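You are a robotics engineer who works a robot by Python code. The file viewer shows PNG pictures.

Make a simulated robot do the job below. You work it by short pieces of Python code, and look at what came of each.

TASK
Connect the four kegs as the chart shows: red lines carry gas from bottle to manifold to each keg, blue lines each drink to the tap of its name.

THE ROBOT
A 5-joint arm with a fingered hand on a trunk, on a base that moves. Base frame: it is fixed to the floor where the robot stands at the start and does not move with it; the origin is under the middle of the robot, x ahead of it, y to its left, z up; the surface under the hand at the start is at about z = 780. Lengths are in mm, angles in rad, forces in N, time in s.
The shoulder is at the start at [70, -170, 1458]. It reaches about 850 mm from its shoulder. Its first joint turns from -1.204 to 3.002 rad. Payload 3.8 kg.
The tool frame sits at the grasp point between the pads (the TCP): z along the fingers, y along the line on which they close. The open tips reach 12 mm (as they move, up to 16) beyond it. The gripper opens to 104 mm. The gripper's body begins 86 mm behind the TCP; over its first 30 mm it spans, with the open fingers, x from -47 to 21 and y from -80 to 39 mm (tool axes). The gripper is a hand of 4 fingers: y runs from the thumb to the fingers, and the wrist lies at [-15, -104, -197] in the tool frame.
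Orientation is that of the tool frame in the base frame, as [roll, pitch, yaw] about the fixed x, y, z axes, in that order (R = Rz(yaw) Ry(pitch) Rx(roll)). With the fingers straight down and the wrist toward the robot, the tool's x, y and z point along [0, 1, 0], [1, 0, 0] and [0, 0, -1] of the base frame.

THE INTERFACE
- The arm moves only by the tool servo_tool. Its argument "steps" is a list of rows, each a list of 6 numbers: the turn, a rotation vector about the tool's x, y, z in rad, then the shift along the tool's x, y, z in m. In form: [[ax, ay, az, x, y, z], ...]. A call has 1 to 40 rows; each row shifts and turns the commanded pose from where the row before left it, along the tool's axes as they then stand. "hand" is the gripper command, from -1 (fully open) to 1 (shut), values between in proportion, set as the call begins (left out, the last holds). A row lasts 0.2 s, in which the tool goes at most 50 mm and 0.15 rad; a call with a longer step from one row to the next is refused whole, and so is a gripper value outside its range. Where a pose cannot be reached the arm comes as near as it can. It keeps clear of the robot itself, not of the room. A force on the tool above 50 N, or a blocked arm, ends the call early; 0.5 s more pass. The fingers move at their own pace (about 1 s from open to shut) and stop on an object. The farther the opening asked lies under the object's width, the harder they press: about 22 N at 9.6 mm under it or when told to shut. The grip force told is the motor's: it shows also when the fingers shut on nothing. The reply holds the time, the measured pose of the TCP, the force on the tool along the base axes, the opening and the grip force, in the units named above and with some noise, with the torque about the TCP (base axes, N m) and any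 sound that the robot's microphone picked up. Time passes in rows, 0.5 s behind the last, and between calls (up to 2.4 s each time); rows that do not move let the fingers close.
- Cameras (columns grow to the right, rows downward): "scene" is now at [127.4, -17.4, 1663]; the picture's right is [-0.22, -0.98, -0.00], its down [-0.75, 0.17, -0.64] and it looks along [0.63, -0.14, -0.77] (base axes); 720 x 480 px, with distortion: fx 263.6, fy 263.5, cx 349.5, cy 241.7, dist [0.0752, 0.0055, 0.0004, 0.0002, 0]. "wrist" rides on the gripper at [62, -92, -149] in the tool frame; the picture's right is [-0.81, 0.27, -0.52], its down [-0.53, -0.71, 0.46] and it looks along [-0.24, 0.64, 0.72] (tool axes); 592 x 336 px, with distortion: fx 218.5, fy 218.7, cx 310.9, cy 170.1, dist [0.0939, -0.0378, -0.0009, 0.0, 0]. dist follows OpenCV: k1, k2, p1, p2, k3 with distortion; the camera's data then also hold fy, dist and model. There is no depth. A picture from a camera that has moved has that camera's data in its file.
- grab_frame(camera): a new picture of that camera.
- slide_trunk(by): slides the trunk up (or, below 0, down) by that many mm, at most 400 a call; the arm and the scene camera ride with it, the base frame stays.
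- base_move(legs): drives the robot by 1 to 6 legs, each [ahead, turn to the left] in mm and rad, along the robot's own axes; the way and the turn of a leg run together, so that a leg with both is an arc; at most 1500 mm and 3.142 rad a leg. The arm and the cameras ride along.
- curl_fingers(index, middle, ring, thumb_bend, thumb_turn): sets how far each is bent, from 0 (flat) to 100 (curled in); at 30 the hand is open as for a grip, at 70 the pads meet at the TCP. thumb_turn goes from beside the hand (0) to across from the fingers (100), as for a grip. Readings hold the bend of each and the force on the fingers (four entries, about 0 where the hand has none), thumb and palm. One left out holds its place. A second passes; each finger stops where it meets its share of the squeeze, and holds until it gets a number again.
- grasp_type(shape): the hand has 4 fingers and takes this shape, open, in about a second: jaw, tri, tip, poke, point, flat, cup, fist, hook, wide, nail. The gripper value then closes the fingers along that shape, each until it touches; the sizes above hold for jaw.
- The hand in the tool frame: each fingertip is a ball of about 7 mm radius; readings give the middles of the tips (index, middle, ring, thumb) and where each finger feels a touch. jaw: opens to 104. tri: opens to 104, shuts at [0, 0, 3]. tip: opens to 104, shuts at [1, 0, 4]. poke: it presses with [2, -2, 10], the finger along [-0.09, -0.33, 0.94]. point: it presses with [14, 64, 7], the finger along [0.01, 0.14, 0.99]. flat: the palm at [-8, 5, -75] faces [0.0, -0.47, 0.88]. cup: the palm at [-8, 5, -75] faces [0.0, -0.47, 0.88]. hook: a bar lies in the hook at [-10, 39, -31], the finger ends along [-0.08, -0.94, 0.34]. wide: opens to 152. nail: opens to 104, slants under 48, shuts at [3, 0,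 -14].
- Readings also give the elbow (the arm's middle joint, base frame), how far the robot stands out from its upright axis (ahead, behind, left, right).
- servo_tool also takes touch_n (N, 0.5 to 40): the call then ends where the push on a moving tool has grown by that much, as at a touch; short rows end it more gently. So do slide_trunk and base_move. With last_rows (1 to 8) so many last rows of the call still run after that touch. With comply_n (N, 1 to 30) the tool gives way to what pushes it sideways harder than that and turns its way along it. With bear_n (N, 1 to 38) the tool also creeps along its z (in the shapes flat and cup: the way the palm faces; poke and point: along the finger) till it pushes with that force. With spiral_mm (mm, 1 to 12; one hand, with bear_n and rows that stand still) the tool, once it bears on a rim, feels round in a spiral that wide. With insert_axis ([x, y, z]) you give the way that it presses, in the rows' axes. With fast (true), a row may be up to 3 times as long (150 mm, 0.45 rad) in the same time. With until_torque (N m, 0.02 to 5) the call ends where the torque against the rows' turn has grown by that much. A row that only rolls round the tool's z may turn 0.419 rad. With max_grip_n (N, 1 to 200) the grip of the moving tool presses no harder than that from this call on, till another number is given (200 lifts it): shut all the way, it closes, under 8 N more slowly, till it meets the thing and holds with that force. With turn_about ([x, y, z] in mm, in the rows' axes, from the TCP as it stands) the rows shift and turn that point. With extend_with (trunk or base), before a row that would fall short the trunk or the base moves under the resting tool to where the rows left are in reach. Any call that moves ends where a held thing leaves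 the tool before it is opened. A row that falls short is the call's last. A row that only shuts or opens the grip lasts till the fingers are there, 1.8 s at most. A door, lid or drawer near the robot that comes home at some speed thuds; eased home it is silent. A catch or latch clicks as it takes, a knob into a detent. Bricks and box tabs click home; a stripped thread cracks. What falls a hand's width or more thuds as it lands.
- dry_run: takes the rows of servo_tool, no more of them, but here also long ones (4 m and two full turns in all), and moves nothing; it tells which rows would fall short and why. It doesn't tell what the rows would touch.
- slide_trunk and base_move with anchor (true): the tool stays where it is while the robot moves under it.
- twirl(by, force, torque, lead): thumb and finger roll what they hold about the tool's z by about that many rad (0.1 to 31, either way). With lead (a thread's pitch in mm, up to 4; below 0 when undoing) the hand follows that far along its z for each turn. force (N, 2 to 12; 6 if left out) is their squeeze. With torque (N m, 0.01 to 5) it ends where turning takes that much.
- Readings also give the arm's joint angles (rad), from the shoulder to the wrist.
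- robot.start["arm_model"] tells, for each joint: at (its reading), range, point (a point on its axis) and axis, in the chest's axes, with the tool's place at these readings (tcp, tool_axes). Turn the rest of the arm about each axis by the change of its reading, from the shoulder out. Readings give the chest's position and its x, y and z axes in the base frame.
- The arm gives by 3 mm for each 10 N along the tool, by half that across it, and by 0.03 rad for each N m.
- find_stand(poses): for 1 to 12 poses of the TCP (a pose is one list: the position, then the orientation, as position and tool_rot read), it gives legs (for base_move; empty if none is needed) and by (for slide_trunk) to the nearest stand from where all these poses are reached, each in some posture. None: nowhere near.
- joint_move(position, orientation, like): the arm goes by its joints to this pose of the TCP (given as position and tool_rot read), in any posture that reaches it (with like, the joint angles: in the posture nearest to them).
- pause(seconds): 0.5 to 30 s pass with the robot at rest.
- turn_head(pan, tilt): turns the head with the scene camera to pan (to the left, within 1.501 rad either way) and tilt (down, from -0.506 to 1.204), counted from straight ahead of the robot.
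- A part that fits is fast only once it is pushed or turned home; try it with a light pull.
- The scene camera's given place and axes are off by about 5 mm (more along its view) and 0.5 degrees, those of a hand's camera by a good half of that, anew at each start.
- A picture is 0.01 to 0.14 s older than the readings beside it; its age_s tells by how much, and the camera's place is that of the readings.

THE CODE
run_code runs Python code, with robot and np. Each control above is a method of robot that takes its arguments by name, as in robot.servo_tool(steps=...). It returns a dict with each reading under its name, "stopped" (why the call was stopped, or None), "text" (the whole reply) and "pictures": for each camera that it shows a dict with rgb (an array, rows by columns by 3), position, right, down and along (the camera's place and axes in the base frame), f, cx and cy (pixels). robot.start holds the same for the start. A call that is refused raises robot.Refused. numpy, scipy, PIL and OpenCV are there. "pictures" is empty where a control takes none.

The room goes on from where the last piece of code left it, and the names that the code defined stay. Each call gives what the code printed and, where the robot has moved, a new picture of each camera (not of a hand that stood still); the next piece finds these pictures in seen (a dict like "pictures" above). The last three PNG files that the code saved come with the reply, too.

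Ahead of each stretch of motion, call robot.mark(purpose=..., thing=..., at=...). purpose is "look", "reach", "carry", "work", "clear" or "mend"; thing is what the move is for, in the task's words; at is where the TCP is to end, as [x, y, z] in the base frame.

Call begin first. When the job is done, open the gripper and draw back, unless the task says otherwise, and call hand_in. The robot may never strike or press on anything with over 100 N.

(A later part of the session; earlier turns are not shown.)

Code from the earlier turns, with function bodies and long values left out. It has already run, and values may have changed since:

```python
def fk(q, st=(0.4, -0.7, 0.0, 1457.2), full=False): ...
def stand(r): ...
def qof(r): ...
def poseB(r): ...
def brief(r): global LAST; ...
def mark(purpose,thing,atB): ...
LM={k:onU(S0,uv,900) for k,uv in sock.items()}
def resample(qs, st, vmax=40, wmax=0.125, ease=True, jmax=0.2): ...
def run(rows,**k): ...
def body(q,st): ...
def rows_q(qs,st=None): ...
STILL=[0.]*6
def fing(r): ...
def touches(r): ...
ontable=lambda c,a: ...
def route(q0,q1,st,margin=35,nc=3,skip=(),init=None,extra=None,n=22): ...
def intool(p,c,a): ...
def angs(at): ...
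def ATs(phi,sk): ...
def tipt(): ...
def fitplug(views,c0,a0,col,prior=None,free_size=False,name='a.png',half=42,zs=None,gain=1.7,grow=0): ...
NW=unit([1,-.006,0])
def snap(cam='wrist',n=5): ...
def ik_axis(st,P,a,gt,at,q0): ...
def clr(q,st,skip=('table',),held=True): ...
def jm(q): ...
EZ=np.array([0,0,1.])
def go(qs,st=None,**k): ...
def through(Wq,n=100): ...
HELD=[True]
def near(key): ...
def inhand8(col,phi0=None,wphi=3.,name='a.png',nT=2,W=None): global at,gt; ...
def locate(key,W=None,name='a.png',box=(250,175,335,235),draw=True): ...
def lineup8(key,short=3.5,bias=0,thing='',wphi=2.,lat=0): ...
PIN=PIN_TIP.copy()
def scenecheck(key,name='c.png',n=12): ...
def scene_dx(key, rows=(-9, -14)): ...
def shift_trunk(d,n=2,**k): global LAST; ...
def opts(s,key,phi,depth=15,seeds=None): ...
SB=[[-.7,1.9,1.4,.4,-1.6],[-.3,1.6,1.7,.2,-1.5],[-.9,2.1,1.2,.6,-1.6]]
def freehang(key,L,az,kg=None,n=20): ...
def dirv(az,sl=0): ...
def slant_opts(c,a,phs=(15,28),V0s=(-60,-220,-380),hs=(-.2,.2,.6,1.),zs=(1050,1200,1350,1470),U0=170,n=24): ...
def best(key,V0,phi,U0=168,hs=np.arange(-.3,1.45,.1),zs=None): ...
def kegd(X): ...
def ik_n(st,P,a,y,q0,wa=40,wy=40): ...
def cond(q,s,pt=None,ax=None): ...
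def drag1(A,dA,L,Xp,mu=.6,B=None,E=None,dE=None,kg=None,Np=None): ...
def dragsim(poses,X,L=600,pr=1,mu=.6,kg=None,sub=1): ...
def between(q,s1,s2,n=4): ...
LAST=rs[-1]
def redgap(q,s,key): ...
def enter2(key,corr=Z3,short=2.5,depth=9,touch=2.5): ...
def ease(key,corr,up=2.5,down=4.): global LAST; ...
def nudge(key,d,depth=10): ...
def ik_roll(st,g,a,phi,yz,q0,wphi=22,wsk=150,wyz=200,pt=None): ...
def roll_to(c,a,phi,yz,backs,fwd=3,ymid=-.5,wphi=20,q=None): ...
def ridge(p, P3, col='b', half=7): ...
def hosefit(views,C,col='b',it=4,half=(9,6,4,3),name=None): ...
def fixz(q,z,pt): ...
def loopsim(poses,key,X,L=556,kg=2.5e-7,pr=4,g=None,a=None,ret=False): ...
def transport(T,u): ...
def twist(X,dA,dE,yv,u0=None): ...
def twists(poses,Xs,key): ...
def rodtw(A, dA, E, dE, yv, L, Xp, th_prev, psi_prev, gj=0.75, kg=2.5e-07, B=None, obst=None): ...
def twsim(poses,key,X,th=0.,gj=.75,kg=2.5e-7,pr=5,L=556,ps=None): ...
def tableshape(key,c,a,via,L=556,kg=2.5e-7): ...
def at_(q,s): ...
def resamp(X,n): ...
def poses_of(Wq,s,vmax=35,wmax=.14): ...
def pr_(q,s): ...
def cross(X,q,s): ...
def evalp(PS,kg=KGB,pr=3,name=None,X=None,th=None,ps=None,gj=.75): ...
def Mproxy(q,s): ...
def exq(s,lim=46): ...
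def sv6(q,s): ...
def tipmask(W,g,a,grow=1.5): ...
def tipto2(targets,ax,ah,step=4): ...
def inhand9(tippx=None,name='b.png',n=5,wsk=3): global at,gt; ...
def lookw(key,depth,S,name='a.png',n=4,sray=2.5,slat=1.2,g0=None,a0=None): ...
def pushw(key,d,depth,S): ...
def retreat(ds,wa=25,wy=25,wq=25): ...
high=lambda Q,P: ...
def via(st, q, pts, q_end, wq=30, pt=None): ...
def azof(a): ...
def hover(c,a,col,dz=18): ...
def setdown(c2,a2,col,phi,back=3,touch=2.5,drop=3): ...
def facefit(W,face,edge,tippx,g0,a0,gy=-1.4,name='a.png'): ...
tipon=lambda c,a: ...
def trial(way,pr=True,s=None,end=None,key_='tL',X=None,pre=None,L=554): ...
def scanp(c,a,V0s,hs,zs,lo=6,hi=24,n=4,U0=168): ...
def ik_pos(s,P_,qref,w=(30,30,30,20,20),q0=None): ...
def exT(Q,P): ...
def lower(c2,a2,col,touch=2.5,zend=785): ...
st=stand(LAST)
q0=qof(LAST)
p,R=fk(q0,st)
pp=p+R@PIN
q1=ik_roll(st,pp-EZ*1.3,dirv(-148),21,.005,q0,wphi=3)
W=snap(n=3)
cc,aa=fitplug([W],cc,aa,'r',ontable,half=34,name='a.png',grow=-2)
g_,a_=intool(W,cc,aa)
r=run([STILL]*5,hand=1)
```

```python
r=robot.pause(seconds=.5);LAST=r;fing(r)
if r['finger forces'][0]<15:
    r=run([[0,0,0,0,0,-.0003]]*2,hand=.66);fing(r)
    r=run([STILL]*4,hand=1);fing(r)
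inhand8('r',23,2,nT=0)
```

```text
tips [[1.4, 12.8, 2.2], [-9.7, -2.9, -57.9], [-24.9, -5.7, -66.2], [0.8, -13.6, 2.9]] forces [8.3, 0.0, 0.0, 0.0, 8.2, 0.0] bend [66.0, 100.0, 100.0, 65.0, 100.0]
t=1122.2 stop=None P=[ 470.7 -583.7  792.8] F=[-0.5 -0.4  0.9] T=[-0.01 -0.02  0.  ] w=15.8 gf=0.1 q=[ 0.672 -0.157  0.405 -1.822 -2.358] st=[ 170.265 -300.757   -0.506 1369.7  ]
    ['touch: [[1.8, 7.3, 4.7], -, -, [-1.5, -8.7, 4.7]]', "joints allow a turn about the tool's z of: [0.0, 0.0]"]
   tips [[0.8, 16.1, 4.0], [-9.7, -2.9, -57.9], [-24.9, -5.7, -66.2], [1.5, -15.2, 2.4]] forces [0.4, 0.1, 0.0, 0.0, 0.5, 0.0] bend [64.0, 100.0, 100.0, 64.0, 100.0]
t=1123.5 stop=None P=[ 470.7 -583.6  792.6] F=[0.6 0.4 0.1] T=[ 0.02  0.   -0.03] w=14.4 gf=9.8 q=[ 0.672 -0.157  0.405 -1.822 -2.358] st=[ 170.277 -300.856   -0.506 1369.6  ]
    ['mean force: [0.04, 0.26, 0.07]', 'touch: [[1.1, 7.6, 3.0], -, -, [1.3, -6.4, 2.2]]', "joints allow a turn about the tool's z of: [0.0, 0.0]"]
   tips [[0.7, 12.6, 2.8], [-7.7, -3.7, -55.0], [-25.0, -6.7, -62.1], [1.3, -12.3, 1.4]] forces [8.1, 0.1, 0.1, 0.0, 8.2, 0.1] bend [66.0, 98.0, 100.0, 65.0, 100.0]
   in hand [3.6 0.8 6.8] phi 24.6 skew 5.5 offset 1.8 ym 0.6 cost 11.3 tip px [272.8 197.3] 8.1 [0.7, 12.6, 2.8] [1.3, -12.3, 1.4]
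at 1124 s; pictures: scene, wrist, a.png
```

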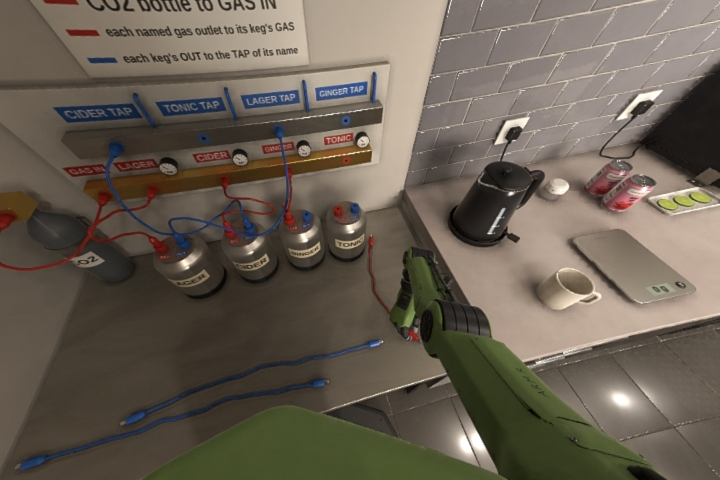

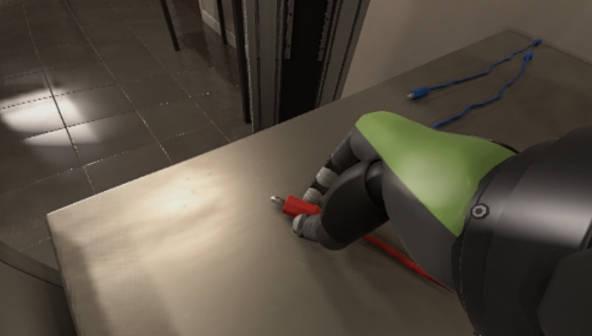

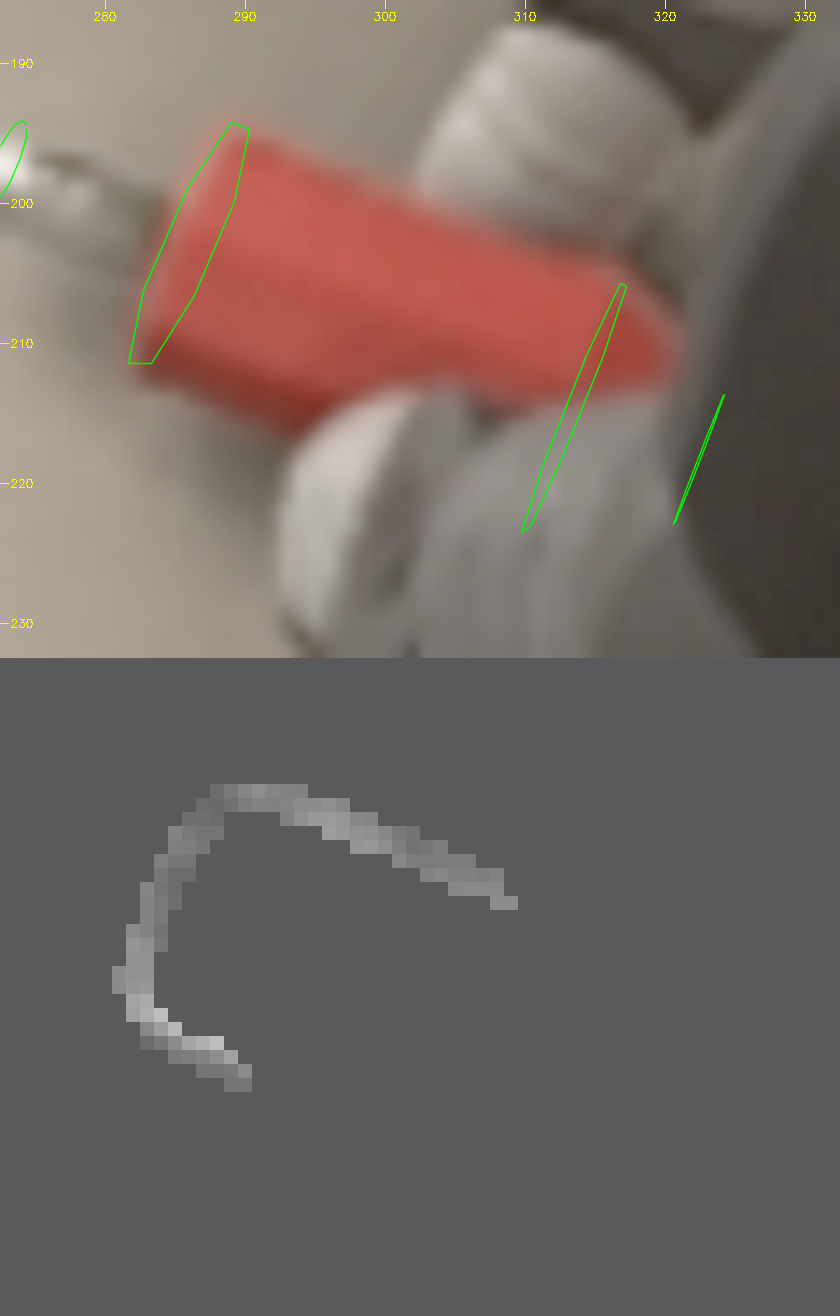

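```python
r=robot.slide_trunk(by=1.5);brief(r);fing(r)
if r['finger forces'][0]<15:
    r=run([STILL]*1,hand=.78);fing(r)
    r=run([STILL]*4,hand=1);fing(r)
inhand8('r',23,2,nT=0)
```

```text
t=1124.4 stop=None P=[ 471.  -582.   794.2] F=[-0.4 -0.1 -0.1] T=[ 0.02 -0.05 -0.03] w=14.2 gf=10.0 q=[ 0.675 -0.157  0.396 -1.817 -2.356] st=[ 170.588 -300.917   -0.506 1371.8  ]
    ['touch: [[1.0, 9.3, 3.9], -, -, [1.6, -6.7, 1.9]]']
   tips [[0.7, 12.6, 2.8], [-7.9, -2.7, -57.9], [-24.7, -4.8, -66.4], [1.3, -12.3, 1.4]] forces [8.4, 0.0, 0.0, 0.0, 8.4, 0.1] bend [65.0, 100.0, 100.0, 65.0, 100.0]
t=1125.1 stop=None P=[ 470.9 -582.1  794.2] F=[-0.3  0.6  0. ] T=[-0.02  0.02 -0.04] w=14.3 gf=3.0 q=[ 0.675 -0.157  0.398 -1.819 -2.356] st=[ 170.501 -301.029   -0.506 1371.8  ]
    ['mean force: [0.26, -0.46, -0.2]', 'touch: [[1.1, 8.4, 3.4], -, -, [1.9, -6.7, 3.1]]', "joints allow a turn about the tool's z of: [0.0, 0.0]"]
   tips [[1.1, 14.3, 4.8], [-7.7, -1.9, -58.2], [-25.2, -3.9, -64.7], [1.2, -13.5, 3.1]] forces [2.9, 0.0, 0.0, 0.0, 2.8, 0.0] bend [65.0, 100.0, 100.0, 65.0, 100.0]
t=1126.0 stop=None P=[ 470.9 -582.2  794.2] F=[ 0.8 -0.8  0.5] T=[0.04 0.02 0.  ] w=14.3 gf=9.8 q=[ 0.675 -0.157  0.4   -1.819 -2.356] st=[ 170.501 -301.029   -0.506 1371.8  ]
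    ['mean force: [0.21, 0.12, 0.15]', 'touch: [[1.0, 8.2, 3.0], -, -, [-0.4, -8.5, 2.8]]', "joints allow a turn about the tool's z of: [0.0, 0.0]"]
   tips [[1.1, 12.0, 2.8], [-8.1, -2.7, -57.8], [-25.2, -3.9, -64.7], [1.2, -13.5, 3.1]] forces [8.8, 0.0, 0.0, 0.1, 8.7, 0.1] bend [66.0, 100.0, 100.0, 65.0, 100.0]
   in hand [ 3.5 -0.1  6. ] phi 24.3 skew 5.6 offset 1.2 ym -0.2 cost 9.4 tip px [272.9 197.7] 8.8 [1.1, 12.0, 2.8] [1.2, -13.5, 3.1]
at 1126 s; pictures: scene, wrist, a.png
```

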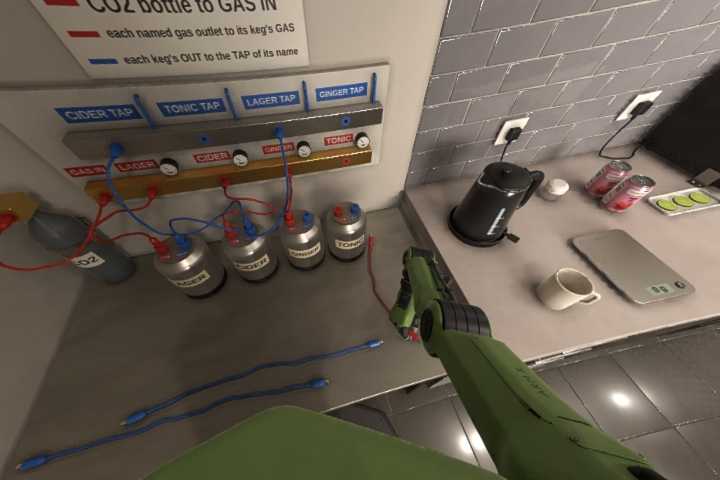

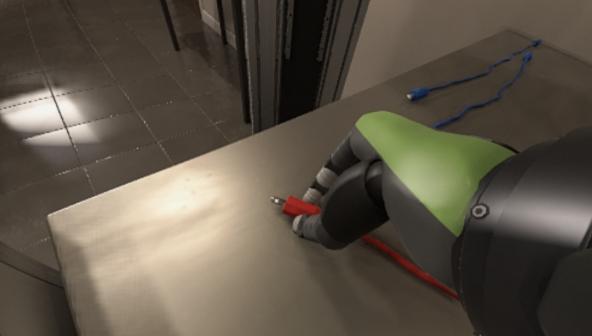

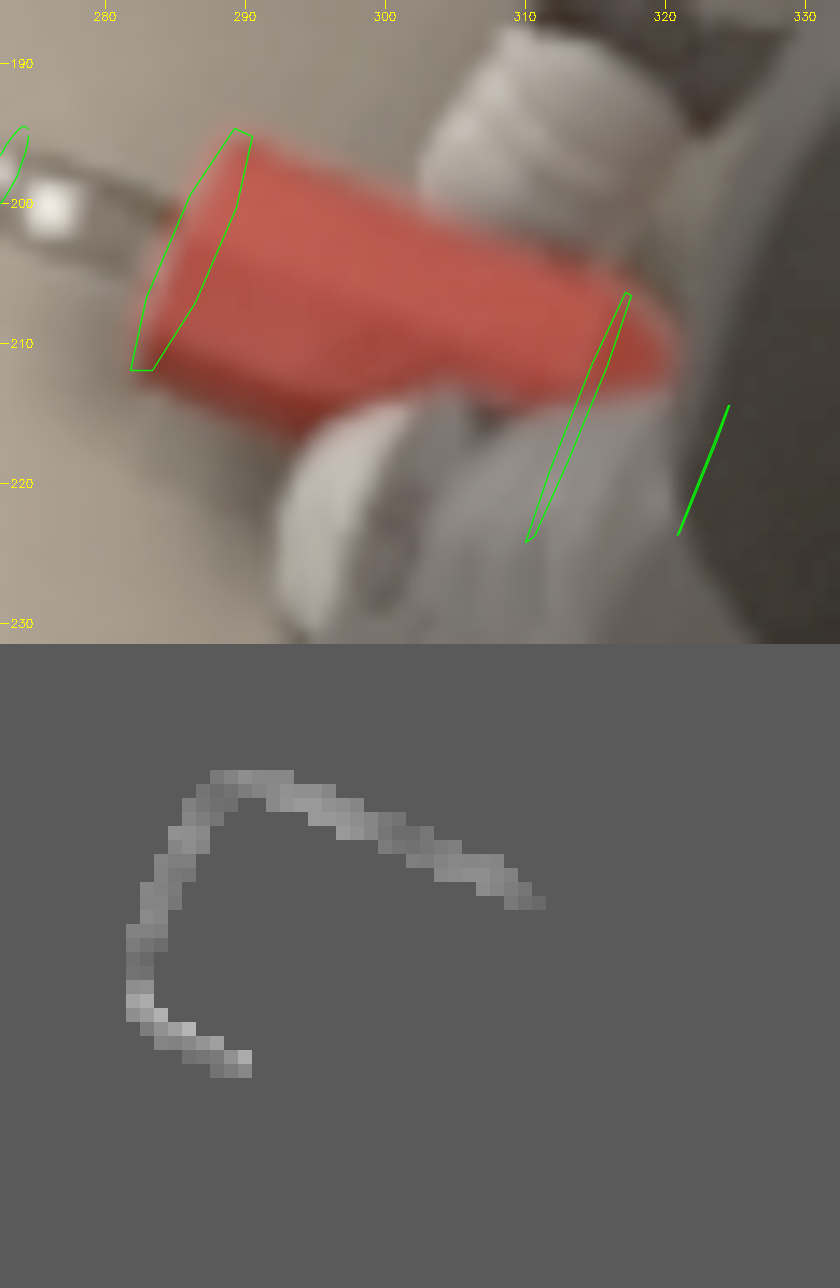

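```python
mark('mend','the red gas line for TONIC: grip anew for a firm pinch',poseB(LAST)[0]-EZ*1.3)
r=robot.slide_trunk(by=-1.4);brief(r)
r=run([STILL]*3,hand=.6);fing(r);HELD[0]=False
W=snap(n=3);cc,aa=fitplug([W],cc,aa,'r',ontable,half=34,name='a.png',grow=-2);g_,a_=intool(W,cc,aa);print(cc.round(1),azof(aa),W['pose'][0].round(1),W['pose'][1][:,1].round(3),'   plug in tool',g_.round(1),angs(a_),'offset',round((g_[2]-3.3)*a_[0]-(g_[0]-.3)*a_[2],1),touches(r))
```

```text
t=1126.6 stop=None P=[ 471.1 -583.1  792.9] F=[-0.4  0.7 -0.5] T=[0. 0. 0.] w=14.3 gf=10.2 q=[ 0.675 -0.157  0.4   -1.819 -2.356] st=[ 170.079 -300.881   -0.506 1369.8  ]
    ['touch: [[0.9, 8.4, 2.9], -, -, [-0.1, -7.8, 3.6]]']
t=1128.3 stop=None P=[ 471.  -583.1  793. ] F=[-0.6  0.2 -0.1] T=[ 0.01  0.03 -0.01] w=22.3 gf=0.0 q=[ 0.675 -0.157  0.398 -1.819 -2.356] st=[ 170.079 -300.881   -0.506 1369.9  ]
    ['mean force: [-0.01, -0.02, -0.03]', "joints allow a turn about the tool's z of: [0.0, 0.0]"]
   tips [[2.1, 17.8, 3.8], [-9.2, -5.2, -49.7], [-24.9, -7.0, -55.9], [0.3, -18.4, 2.7]] forces [0.0, 0.0, 0.0, 0.1, 0.0, 0.0] bend [61.0, 95.0, 95.0, 62.0, 100.0]
[ 465.4 -587.3  788. ] -153.1 [ 471.  -584.   791.8] [-0.53   0.848  0.007]    plug in tool [4.6 0.2 6. ] phi 22.8 skew 5.1 offset 0.9 []
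at 1128 s; pictures: scene, wrist, a.png
```

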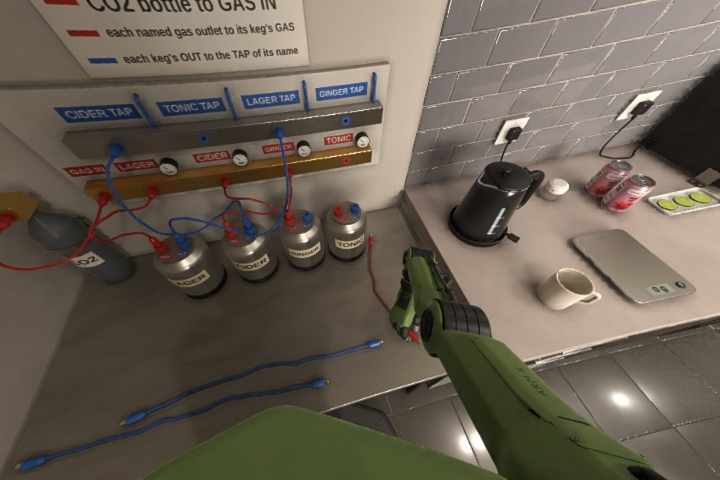

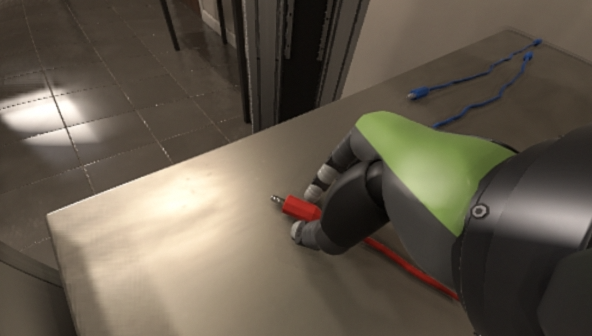

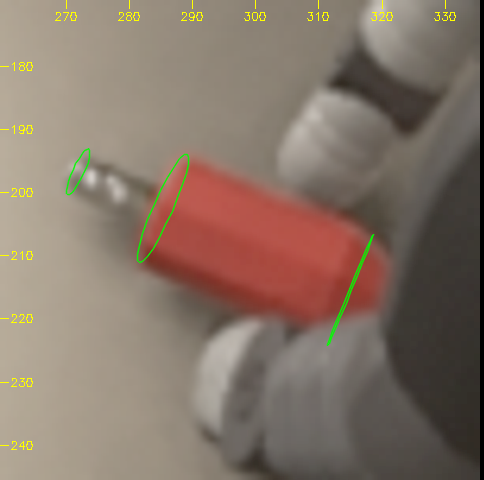

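```python
mark('reach','the red gas line for TONIC',poseB(LAST)[0])
r=run([STILL]*5,hand=1);fing(r);HELD[0]=True
gt,at=np.array([3.8,-.5,6.2]),ATs(23,4);inhand8('r',23,2,nT=0)
```

```text
t=1130.1 stop=None P=[ 470.8 -583.1  792.9] F=[ 0.7 -0.4  0.2] T=[0.   0.   0.04] w=11.0 gf=21.8 q=[ 0.674 -0.157  0.4   -1.819 -2.356] st=[ 170.079 -300.881   -0.506 1369.9  ]
    ['mean force: [0.07, -0.05, -0.14]', 'touch: [[2.6, 8.8, 3.8], -, -, [-0.1, -7.2, 2.2]]', "joints allow a turn about the tool's z of: [0.0, 0.0]"]
   tips [[2.0, 11.6, 4.0], [-7.2, -3.4, -55.9], [-24.9, -4.9, -64.5], [-0.6, -11.9, 2.4]] forces [20.7, 0.1, 0.0, 0.0, 20.7, 0.0] bend [66.0, 99.0, 100.0, 65.0, 100.0]
   in hand [3.7 0.6 8.3] phi 24.4 skew -0.9 offset 3.1 ym 0.6 cost 9.6 tip px [270.5 200.7] 20.7 [2.0, 11.6, 4.0] [-0.6, -11.9, 2.4]
at 1130 s; pictures: scene, wrist, a.png
```

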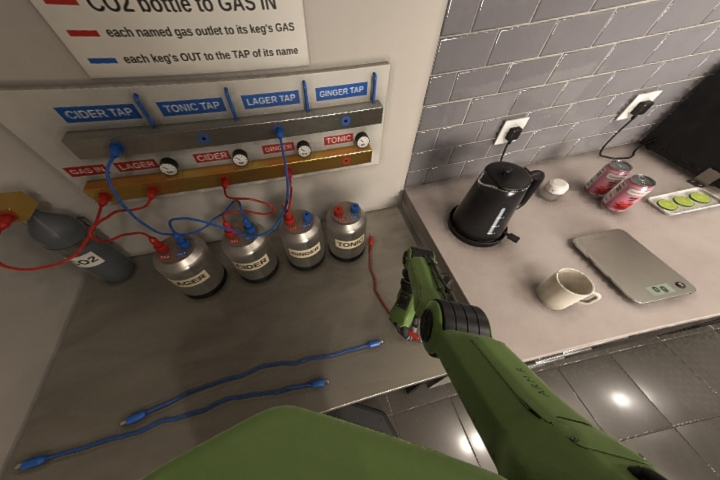

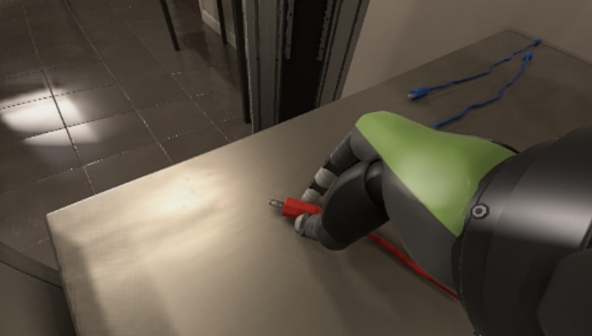

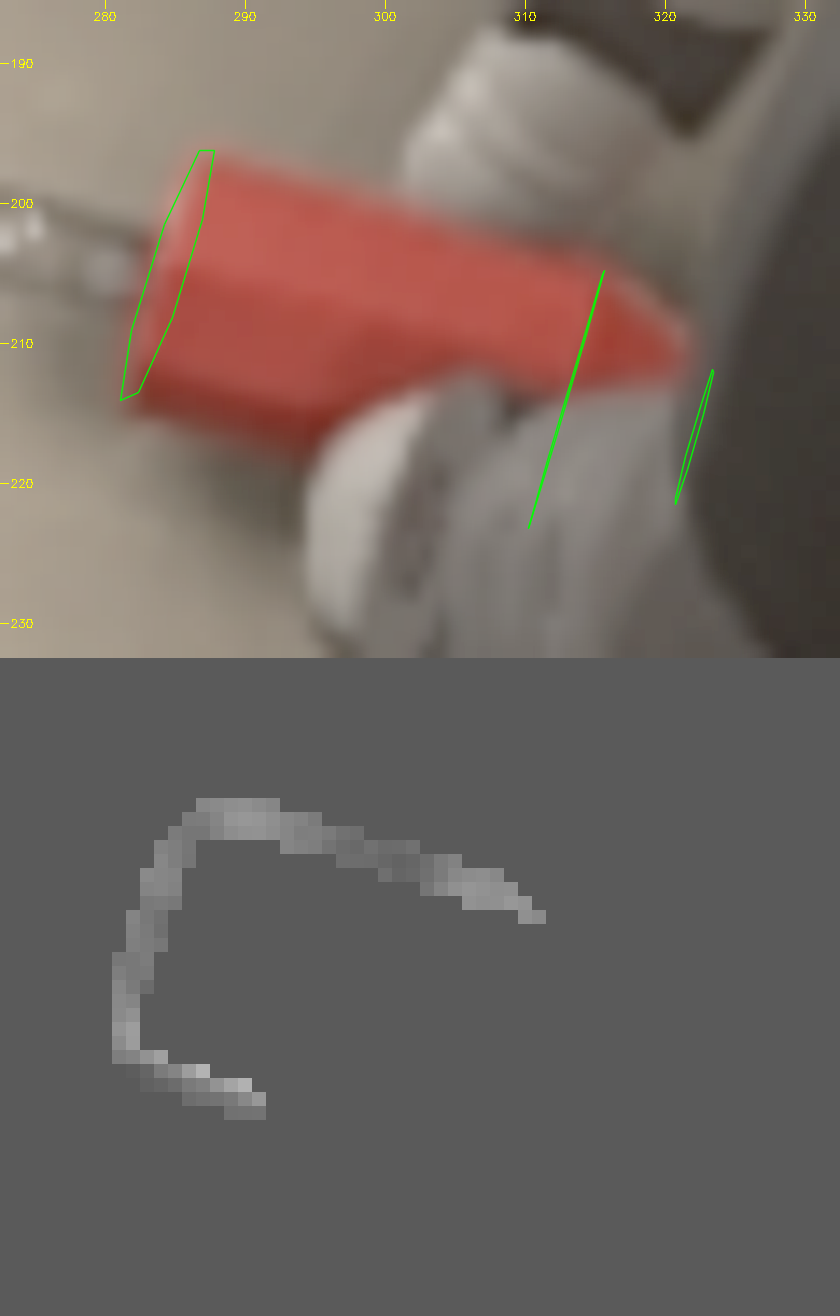

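```python
gt,at=np.array([4.,0,7.4]),ATs(24,-.5)
st=stand(LAST);q0=qof(LAST);s1=(st[0],st[1],st[2],1402);sT=(st[0],st[1],.74,1402);qT=opts(sT,'gT',24,depth=-16,seeds=SB)[0]
print(min(clr(q,s,())[:2] for q,s in between(q0,s1,sT,30)))
qN=ik_axis(sT,LM['gT']-NW*(27+60)+[0,0,6],NW,gt,at,qT)[0]
def exT(Q,P): return np.r_[np.maximum(0,np.minimum(1085-P[:,2],(P[:,0]-660)*1.5))*1.0,np.maximum(0,np.minimum(P[:,1]+490,(P[:,0]-690)*1.5))*1.]
B=route(q0,qN,sT,margin=45,nc=5,extra=exT,init=[[.2,0,1.2,-1.7,-2.3],[-.3,.2,1.6,-.9,-2.3],[-.7,.5,1.7,0,-2.2],[-.8,.9,1.5,.5,-2.1],[-.8,1.2,1.3,.7,-2.0]],n=30)
qsT=resample(through(list(B[:-6:6])+[qN,qT]),sT,vmax=36,wmax=.12,jmax=.15)
for q in qsT[::3]: p,R=fk(q,sT);print(q.round(2),(p+R@gt).round(),(R@at).round(2),R[:,1].round(2),clr(q,sT,())[:2],round(sv6(q,sT)))
print(len(qsT),qT.round(2),max((fk(q,sT)[0]+fk(q,sT)[1]@tipt())[0] for q in qsT))
```

```text
(20, 'kegG')
[ 0.67 -0.16  0.4  -1.82 -2.36] [ 535. -113.  819.] [ 0.24 -0.97 -0.02] [-0.97 -0.23  0.  ] (46, 'table') 21
[ 0.58 -0.11  0.75 -1.82 -2.25] [596. -98. 833.] [ 0.11 -0.99 -0.09] [-0.97 -0.07 -0.24] (49, 'self') 50
[ 0.42 -0.08  1.12 -1.69 -2.23] [641. -84. 839.] [ 0.08 -0.95 -0.29] [-0.88  0.08 -0.48] (49, 'self') 88
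[ 0.2  -0.06  1.42 -1.42 -2.25] [661. -86. 840.] [ 0.15 -0.87 -0.47] [-0.72  0.23 -0.65] (45, 'self') 126
[-0.04 -0.03  1.61 -1.02 -2.26] [ 667. -110.  843.] [ 0.29 -0.76 -0.58] [-0.52  0.39 -0.76] (43, 'self') 121
[-0.24  0.03  1.67 -0.59 -2.28] [ 668. -149.  854.] [ 0.46 -0.67 -0.59] [-0.32  0.5  -0.8 ] (45, 'table') 102
[-0.38  0.12  1.64 -0.15 -2.31] [ 667. -190.  878.] [ 0.65 -0.57 -0.5 ] [-0.15  0.57 -0.81] (57, 'table') 91
[-0.48  0.25  1.56  0.29 -2.35] [ 661. -235.  911.] [ 0.83 -0.44 -0.34] [-0.    0.62 -0.78] (76, 'table') 84
[-0.55  0.41  1.44  0.73 -2.39] [ 650. -287.  954.] [ 0.95 -0.27 -0.12] [ 0.09  0.68 -0.73] (93, 'table') 87
[-0.59  0.62  1.27  1.17 -2.44] [ 643. -353. 1005.] [ 0.99 -0.05  0.13] [ 0.12  0.72 -0.68] (101, 'table') 103
[-0.61  0.89  1.04  1.56 -2.44] [ 664. -434. 1064.] [0.94 0.19 0.3 ] [ 0.07  0.71 -0.7 ] (79, 'counter') 119
[-0.57  1.09  0.8   1.64 -2.25] [ 738. -492. 1097.] [0.95 0.25 0.19] [ 0.01  0.56 -0.83] (72, 'kegT') 133
[-0.44  1.1   0.71  1.41 -1.96] [ 832. -508. 1088.] [ 1.   -0.01 -0.  ] [-0.    0.51 -0.86] (39, 'kegT') 129
[-0.6   1.3   0.84  1.11 -1.98] [ 875. -513. 1088.] [ 1.   -0.05  0.02] [ 0.02  0.2  -0.98] (50, 'gasbar') 140
42 [-0.68  1.37  0.9   1.04 -1.98] 903.7528487072913
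at 1130 s; pictures: none, as the robot has not moved
```

```python
for z in (1402,1415,1430):
    print(z,min(clr(q,s,()) for q,s in between(q0,(st[0],st[1],st[2],z),(st[0],st[1],.74,z),30)),[(q.round(2),clr(q,(st[0],st[1],.78,z))[:2],round(cond(q,(st[0],st[1],.78,z)))) for q in opts((st[0],st[1],.78,z),'gT',24,seeds=SB)])
P_,r_=body(q0,st);print(P_[:9].round(),r_[:9],P_[-6:].round(),r_[-6:])
def exT2(Q,P):
    T=np.array([(lambda p,R:p+R@tipt())(*fk(q,sT)) for q in Q]);return np.r_[exT(Q,P),np.maximum(0,T[:,0]-902)*2]
B=route(q0,qT,sT,margin=50,nc=5,extra=exT2,init=[[.2,0,1.2,-1.7,-2.3],[-.3,.2,1.6,-.9,-2.3],[-.7,.5,1.7,0,-2.2],[-.8,.9,1.5,.5,-2.1],[-.8,1.2,1.3,.7,-2.0]],n=30)
qsT=resample(B,sT,vmax=36,wmax=.12,jmax=.15)
for q in list(qsT[-20::2])+[qsT[-1]]: p,R=fk(q,sT);print(q.round(2),(p+R@gt).round(),(R@at).round(2),R[:,1].round(2),clr(q,sT,())[:2],round(sv6(q,sT)))
print(len(qsT))
```

```text
1402 (20, 'kegG', 25) [(array([-0.78,  1.46,  0.86,  0.96, -1.96]), (17, 'gasbar'), 60)]
1415 (25, 'x5', 25) [(array([-0.83,  1.49,  0.9 ,  0.88, -1.96]), (16, 'gasbar'), 62)]
1430 (25, 'x5', 25) [(array([-0.89,  1.53,  0.95,  0.79, -1.97]), (16, 'gasbar'), 63)]
[[ 241. -509. 1273.]
 [ 287. -523. 1224.]
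 [ 332. -536. 1175.]
 [ 378. -549. 1126.]
 [ 416. -562. 1100.]
 [ 453. -574. 1074.]
 [ 490. -587. 1047.]
 [ 528. -600. 1021.]
 [ 565. -612.  994.]] [55. 55. 55. 55. 48. 48. 48. 48. 48.] [[ 549. -644.  951.]
 [ 462. -572.  789.]
 [ 478. -598.  789.]
 [ 450. -599.  788.]
 [ 595. -643.  965.]
 [ 610. -607.  970.]] [12.  8. 11.  9. 44. 44.]
[-0.48  0.22  1.68 -0.02 -2.35] [ 663. -224.  901.] [ 0.76 -0.52 -0.39] [-0.08  0.53 -0.85] (74, 'table') 89
[-0.55  0.32  1.63  0.28 -2.39] [ 655. -252.  926.] [ 0.87 -0.42 -0.26] [ 0.01  0.56 -0.83] (88, 'table') 86
[-0.61  0.44  1.55  0.57 -2.43] [ 645. -284.  953.] [ 0.95 -0.28 -0.11] [ 0.07  0.59 -0.8 ] (107, 'table') 89
[-0.65  0.58  1.45  0.86 -2.47] [ 636. -323.  983.] [ 0.99 -0.12  0.04] [ 0.1   0.62 -0.78] (115, 'table') 101
[-0.69  0.75  1.33  1.15 -2.51] [ 634. -370. 1016.] [0.98 0.06 0.19] [ 0.1   0.64 -0.76] (113, 'kegT') 116
[-0.73  0.95  1.18  1.39 -2.52] [ 652. -423. 1052.] [0.93 0.25 0.29] [ 0.07  0.6  -0.79] (92, 'counter') 132
[-0.75  1.15  1.02  1.5  -2.47] [ 697. -464. 1082.] [0.88 0.38 0.26] [ 0.05  0.47 -0.88] (77, 'kegT') 148
[-0.75  1.29  0.91  1.43 -2.33] [ 762. -487. 1092.] [0.92 0.37 0.16] [ 0.04  0.28 -0.96] (62, 'kegT') 163
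[-0.73  1.35  0.88  1.25 -2.16] [ 824. -500. 1088.] [0.98 0.21 0.07] [ 0.03  0.14 -0.99] (49, 'kegT') 160
[-0.69  1.37  0.9   1.07 -2.01] [ 869. -505. 1083.] [1.   0.03 0.02] [ 0.    0.09 -1.  ] (47, 'kegT') 147
[-0.68  1.37  0.9   1.04 -1.98] [ 877. -505. 1082.] [ 1.   -0.01  0.01] [ 0.    0.09 -1.  ] (48, 'kegT') 144
39
at 1130 s; pictures: none, as the robot has not moved
```

```python
mark('carry','the red TONIC gas line to the TONIC gas outlet',fk(qT,sT)[0])
brief(robot.slide_trunk(by=float(1412-stand(LAST)[3])));fing(LAST)
brief(robot.base_move(legs=[[0,float(.76-stand(LAST)[2])]]));fing(LAST)
brief(robot.turn_head(pan=-.95,tilt=.8));st=stand(LAST)
inhand8('r',24,2,nT=0,name='b.png')
```

```text
t=1131.2 stop=None P=[ 470.5 -584.5  833.7] F=[ 0.5  0.2 -0.4] T=[ 0.04 -0.   -0.01] w=10.7 gf=21.3 q=[ 0.674 -0.157  0.401 -1.82  -2.356] st=[ 169.459 -300.759   -0.506 1412.   ]
    ['touch: [[1.9, 8.2, 4.2], -, -, [0.2, -6.6, 2.4]]']
   tips [[2.0, 11.6, 4.0], [-7.9, -2.3, -58.4], [-25.5, -3.5, -66.2], [-0.2, -11.9, 1.8]] forces [20.0, 0.0, 0.0, 0.0, 19.8, 0.0] bend [66.0, 100.0, 100.0, 65.0, 100.0]
t=1134.7 stop=None P=[520.  -81.4 834.8] F=[-0.3 -0.2 -0.3] T=[ 0.03 -0.02 -0.04] w=11.1 gf=22.4 q=[ 0.674 -0.157  0.401 -1.82  -2.356] st=[ 169.492 -299.444    0.807 1412.3  ]
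    ['touch: [[1.3, 7.4, 4.3], -, -, [1.1, -6.1, 2.2]]']
   tips [[2.0, 11.6, 4.0], [-7.9, -2.3, -58.4], [-25.5, -3.5, -66.2], [2.1, -11.8, 2.3]] forces [20.7, 0.0, 0.0, 0.0, 20.5, 0.0] bend [66.0, 100.0, 100.0, 65.0, 100.0]
t=1136.6 stop=None P=[519.9 -81.8 834.7] F=[-0.5  0.3 -0.6] T=[-0.01  0.01 -0.01] w=11.0 gf=21.9 q=[ 0.672 -0.157  0.403 -1.82  -2.356] st=[ 169.741 -299.815    0.807 1412.3  ]
    ['touch: [[0.9, 8.4, 4.2], -, -, [1.3, -6.8, 2.1]]']
   in hand [4.2 0.9 7.6] phi 23.6 skew 6.3 offset 2.4 ym 0.8 cost 23.9 tip px [272.2 196.6] 20.9 [0.7, 12.5, 4.8] [1.0, -11.8, 2.0]
at 1137 s; pictures: scene, wrist, b.png
```

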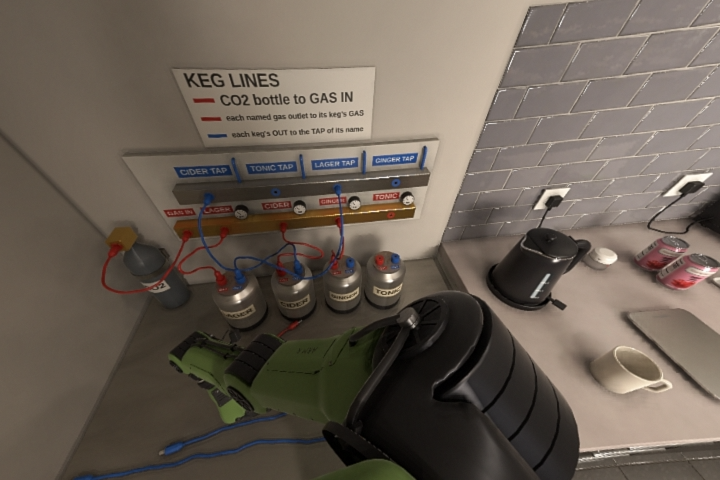

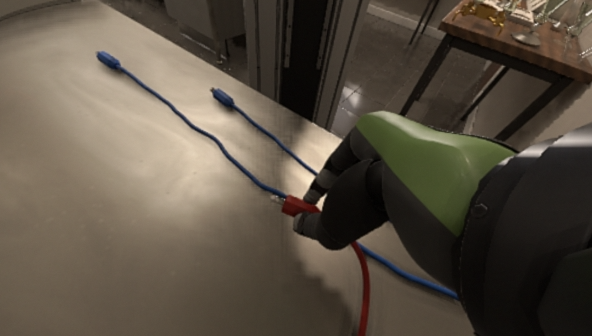

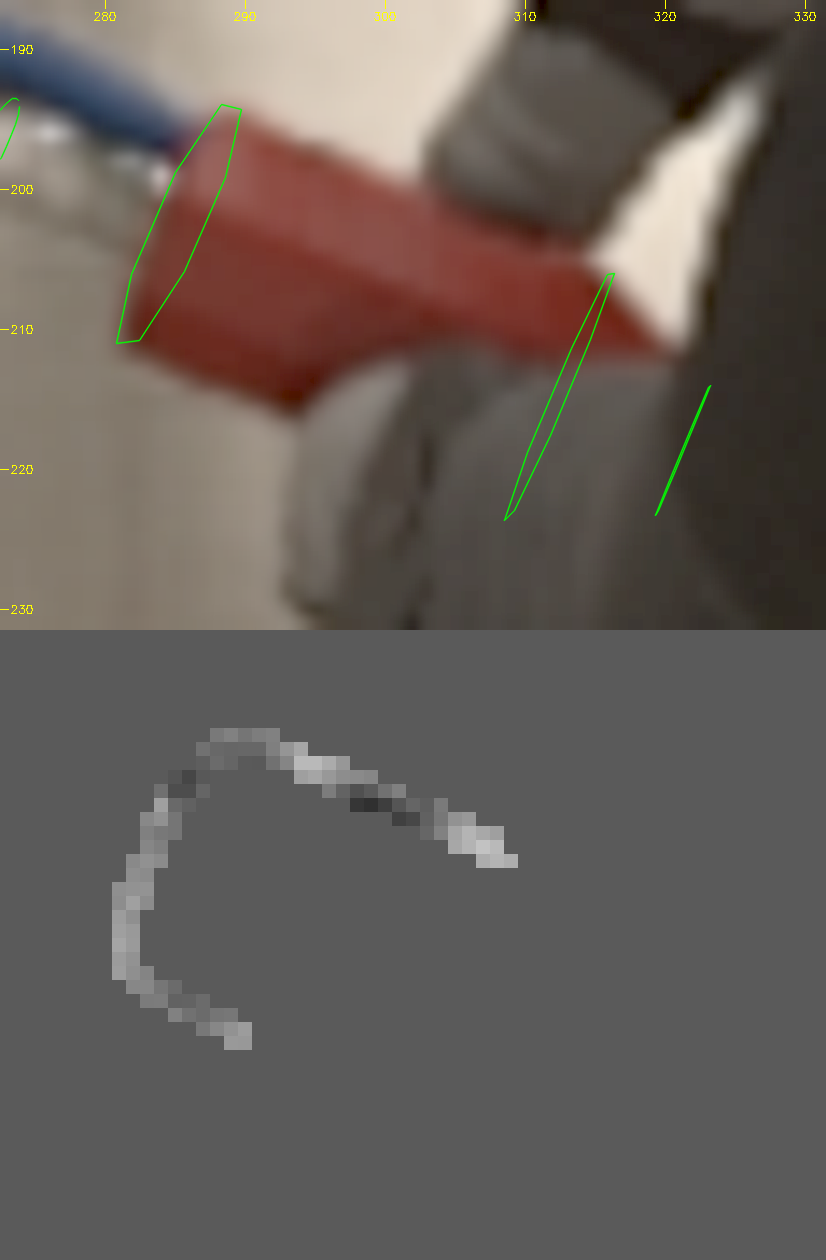

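```python
gt,at=np.array([4.2,.3,7.4]),ATs(23.6,2)
st=stand(LAST);sT=tuple(st);q0=qof(LAST);qT=opts(sT,'gT',23.6,depth=-17,seeds=SB)[0];print(qT.round(2),[(q.round(2),round(cond(q,sT))) for q in opts(sT,'gT',23.6,seeds=SB)])
B=route(q0,qT,sT,margin=50,nc=5,extra=exT2,init=[[.2,0,1.2,-1.7,-2.3],[-.3,.2,1.6,-.9,-2.3],[-.7,.5,1.7,0,-2.2],[-.8,.9,1.5,.5,-2.1],[-.8,1.2,1.3,.7,-2.0]],n=30)
qsT=resample(B,sT,vmax=38,wmax=.125,jmax=.16);um=max((fk(q,sT)[0]+fk(q,sT)[1]@tipt())[0] for q in qsT);mc=min(clr(q,sT,())[:2] for q in qsT);print(len(qsT),um,mc,min(sv6(q,sT) for q in qsT),[fk(q,sT)[0].round().tolist() for q in qsT[::4]])
assert um<908 and mc[0]>35
mark('carry','the red TONIC gas line to the TONIC gas outlet',fk(qT,sT)[0])
r=go(qsT);fing(r)
inhand8('r',23.6,2.5,nT=1,name='b.png');locate('gT',box=(235,170,335,235))
```

```text
[-0.65  1.28  0.75  1.17 -2.01] [(array([-0.8 ,  1.45,  0.83,  0.96, -1.97]), 56)]
37 902.6687154617931 (46, 'kegT') 21.62214115758056 [[519.0, -82.0, 834.0], [608.0, -56.0, 848.0], [649.0, -48.0, 850.0], [661.0, -78.0, 856.0], [658.0, -140.0, 879.0], [641.0, -221.0, 920.0], [624.0, -326.0, 979.0], [660.0, -444.0, 1058.0], [779.0, -507.0, 1092.0], [869.0, -510.0, 1082.0]]
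t=1144.6 stop=None P=[ 870.3 -510.3 1081.1] F=[ 0.3  0.4 -0.9] T=[-0.03 -0.02  0.02] w=11.0 gf=22.4 q=[-0.648  1.279  0.754  1.164 -2.011] st=[ 170.598 -300.21     0.807 1412.   ]
    ['touch: [[0.6, 7.7, 3.2], -, -, [2.0, -8.2, 3.2]]', "joints allow a turn about the tool's z of: [0.0, 0.0]"]
   tips [[1.5, 10.9, 3.6], [-7.9, -2.3, -58.4], [-25.5, -3.5, -66.2], [2.1, -13.8, 3.8]] forces [20.1, 0.1, 0.1, 0.1, 19.6, 0.0] bend [67.0, 100.0, 100.0, 65.0, 100.0]
   in hand [ 4.2 -0.   8.6] phi 23.8 skew 1.9 offset 3.2 ym -0.1 cost 7.8 tip px [270.2 199.7] 20.0 [1.5, 10.9, 3.6] [1.7, -12.6, 2.6]
   local [-0.6  0.8  1.6] {'gT': ([-0.0, 2.2], np.float64(0.93))}
   tip-sock [-11.9   3.6  -1.6] along 3.8 across -0.3 axis [ 1.     0.005 -0.029] ray [ 0.27  0.9  -0.34] local [-0.6  0.8  1.6]
at 1145 s; pictures: scene, wrist, b.png, a.png
```

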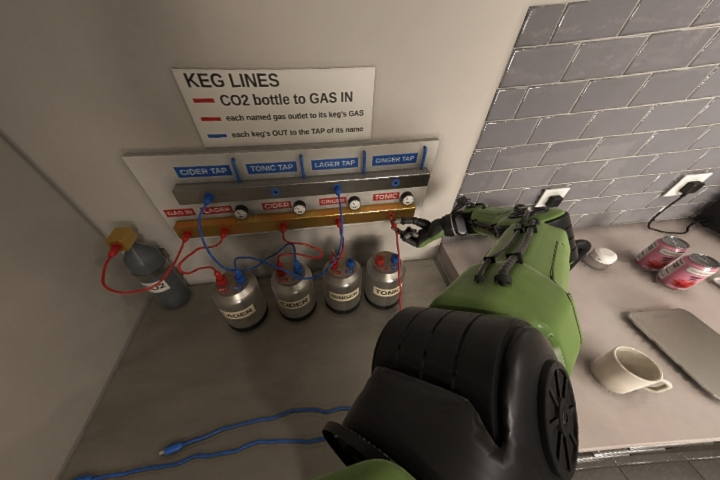

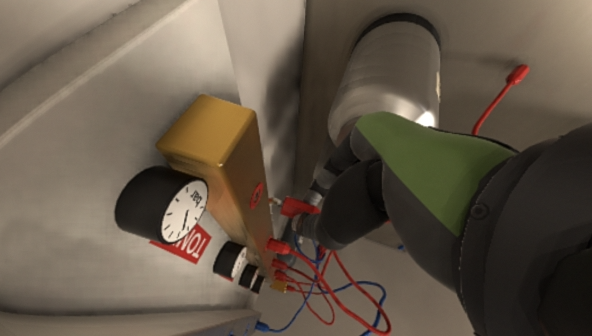

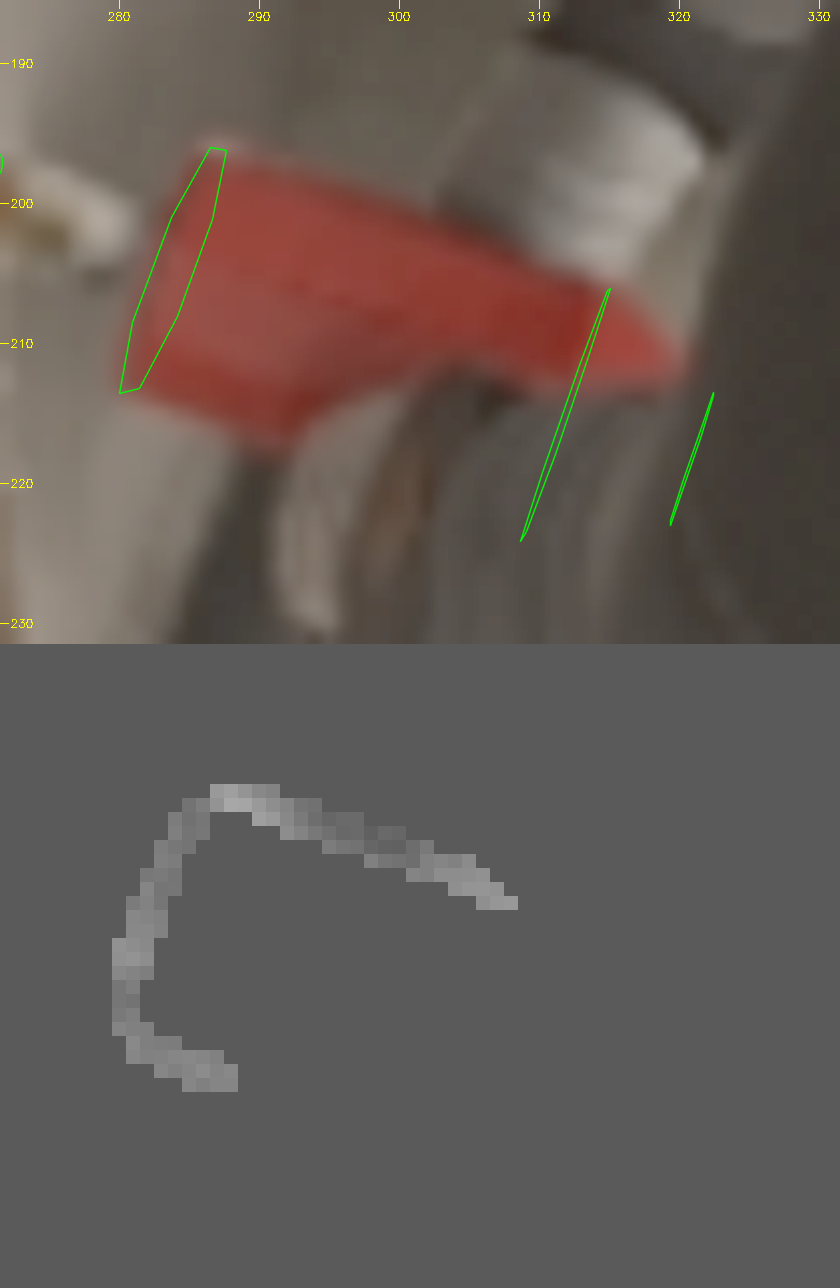

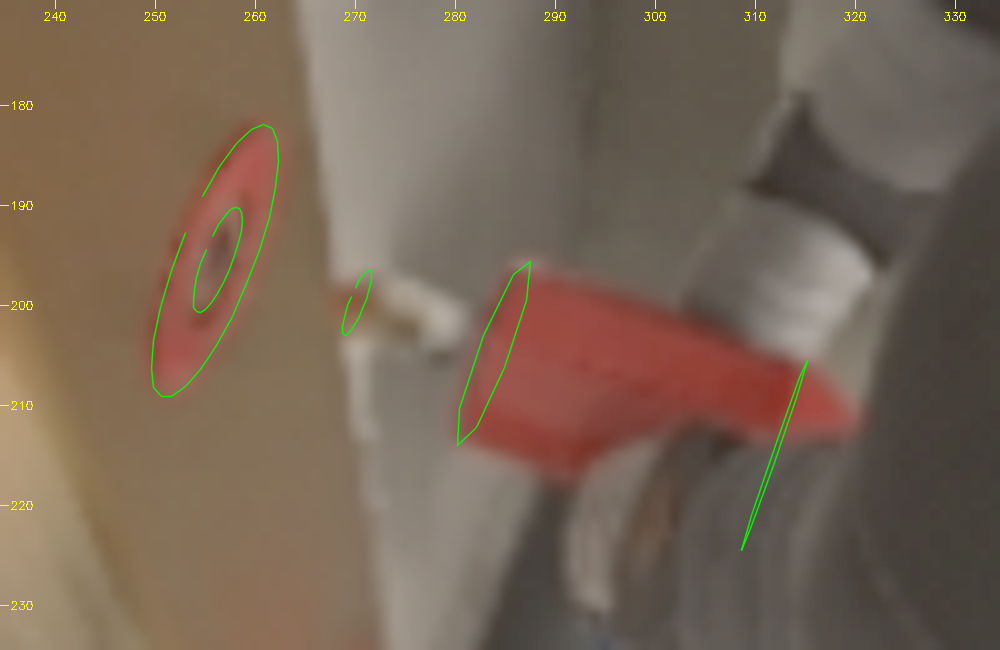

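```python
key='gT'
lineup8(key,short=3.5,bias=1.2,thing='the red TONIC gas plug into the TONIC gas outlet',wphi=2.)
scenecheck(key);print(scene_dx(key))
```

```text
t=1146.3 stop=None P=[ 877.7 -511.8 1080.3] F=[ 0.5 -0.  -0.2] T=[ 0.   -0.01  0.01] w=11.0 gf=21.6 q=[-0.654  1.292  0.761  1.121 -2.028] st=[ 170.598 -300.21     0.807 1412.1  ]
    ['touch: [[0.8, 8.8, 2.9], -, -, [-0.1, -7.5, 2.1]]', "joints allow a turn about the tool's z of: [0.0, 0.0]"]
   in hand [ 2.5 -0.3  9.3] phi 23.2 skew -4.3 offset 4.6 ym -0.4 cost 8.6 tip px [270.1 203.7] 20.8 [1.3, 10.7, 4.0] [-1.9, -12.9, 1.8]
   local [-0.1  0.5  1.1] {'gT': ([-0.4, 1.4], np.float64(0.89))}
   tip-sock [-5.1  0.9  2.2] along -0.1 across 2.4 axis [ 0.994 -0.032  0.101] ray [ 0.24  0.89 -0.38] local [-0.1  0.5  1.1]
   ring shift [ 0.1  -0.13]
   row 223 luma 393.74 chroma 394.02 model 393.06 [138, 140, 141, 143, 146, 106, 37, 33, 42, 47, 65, 127, 144, 148, 145, 125]
   row 224 luma 393.99 chroma 394.33 model 393.21 [141, 143, 145, 147, 152, 132, 47, 33, 39, 48, 71, 133, 144, 149, 152, 153]
   px per mm along rd [-0.302  0.122] along ray [-0.313  0.069]
None
at 1147 s; pictures: scene, wrist, b.png, a.png, c.png
```

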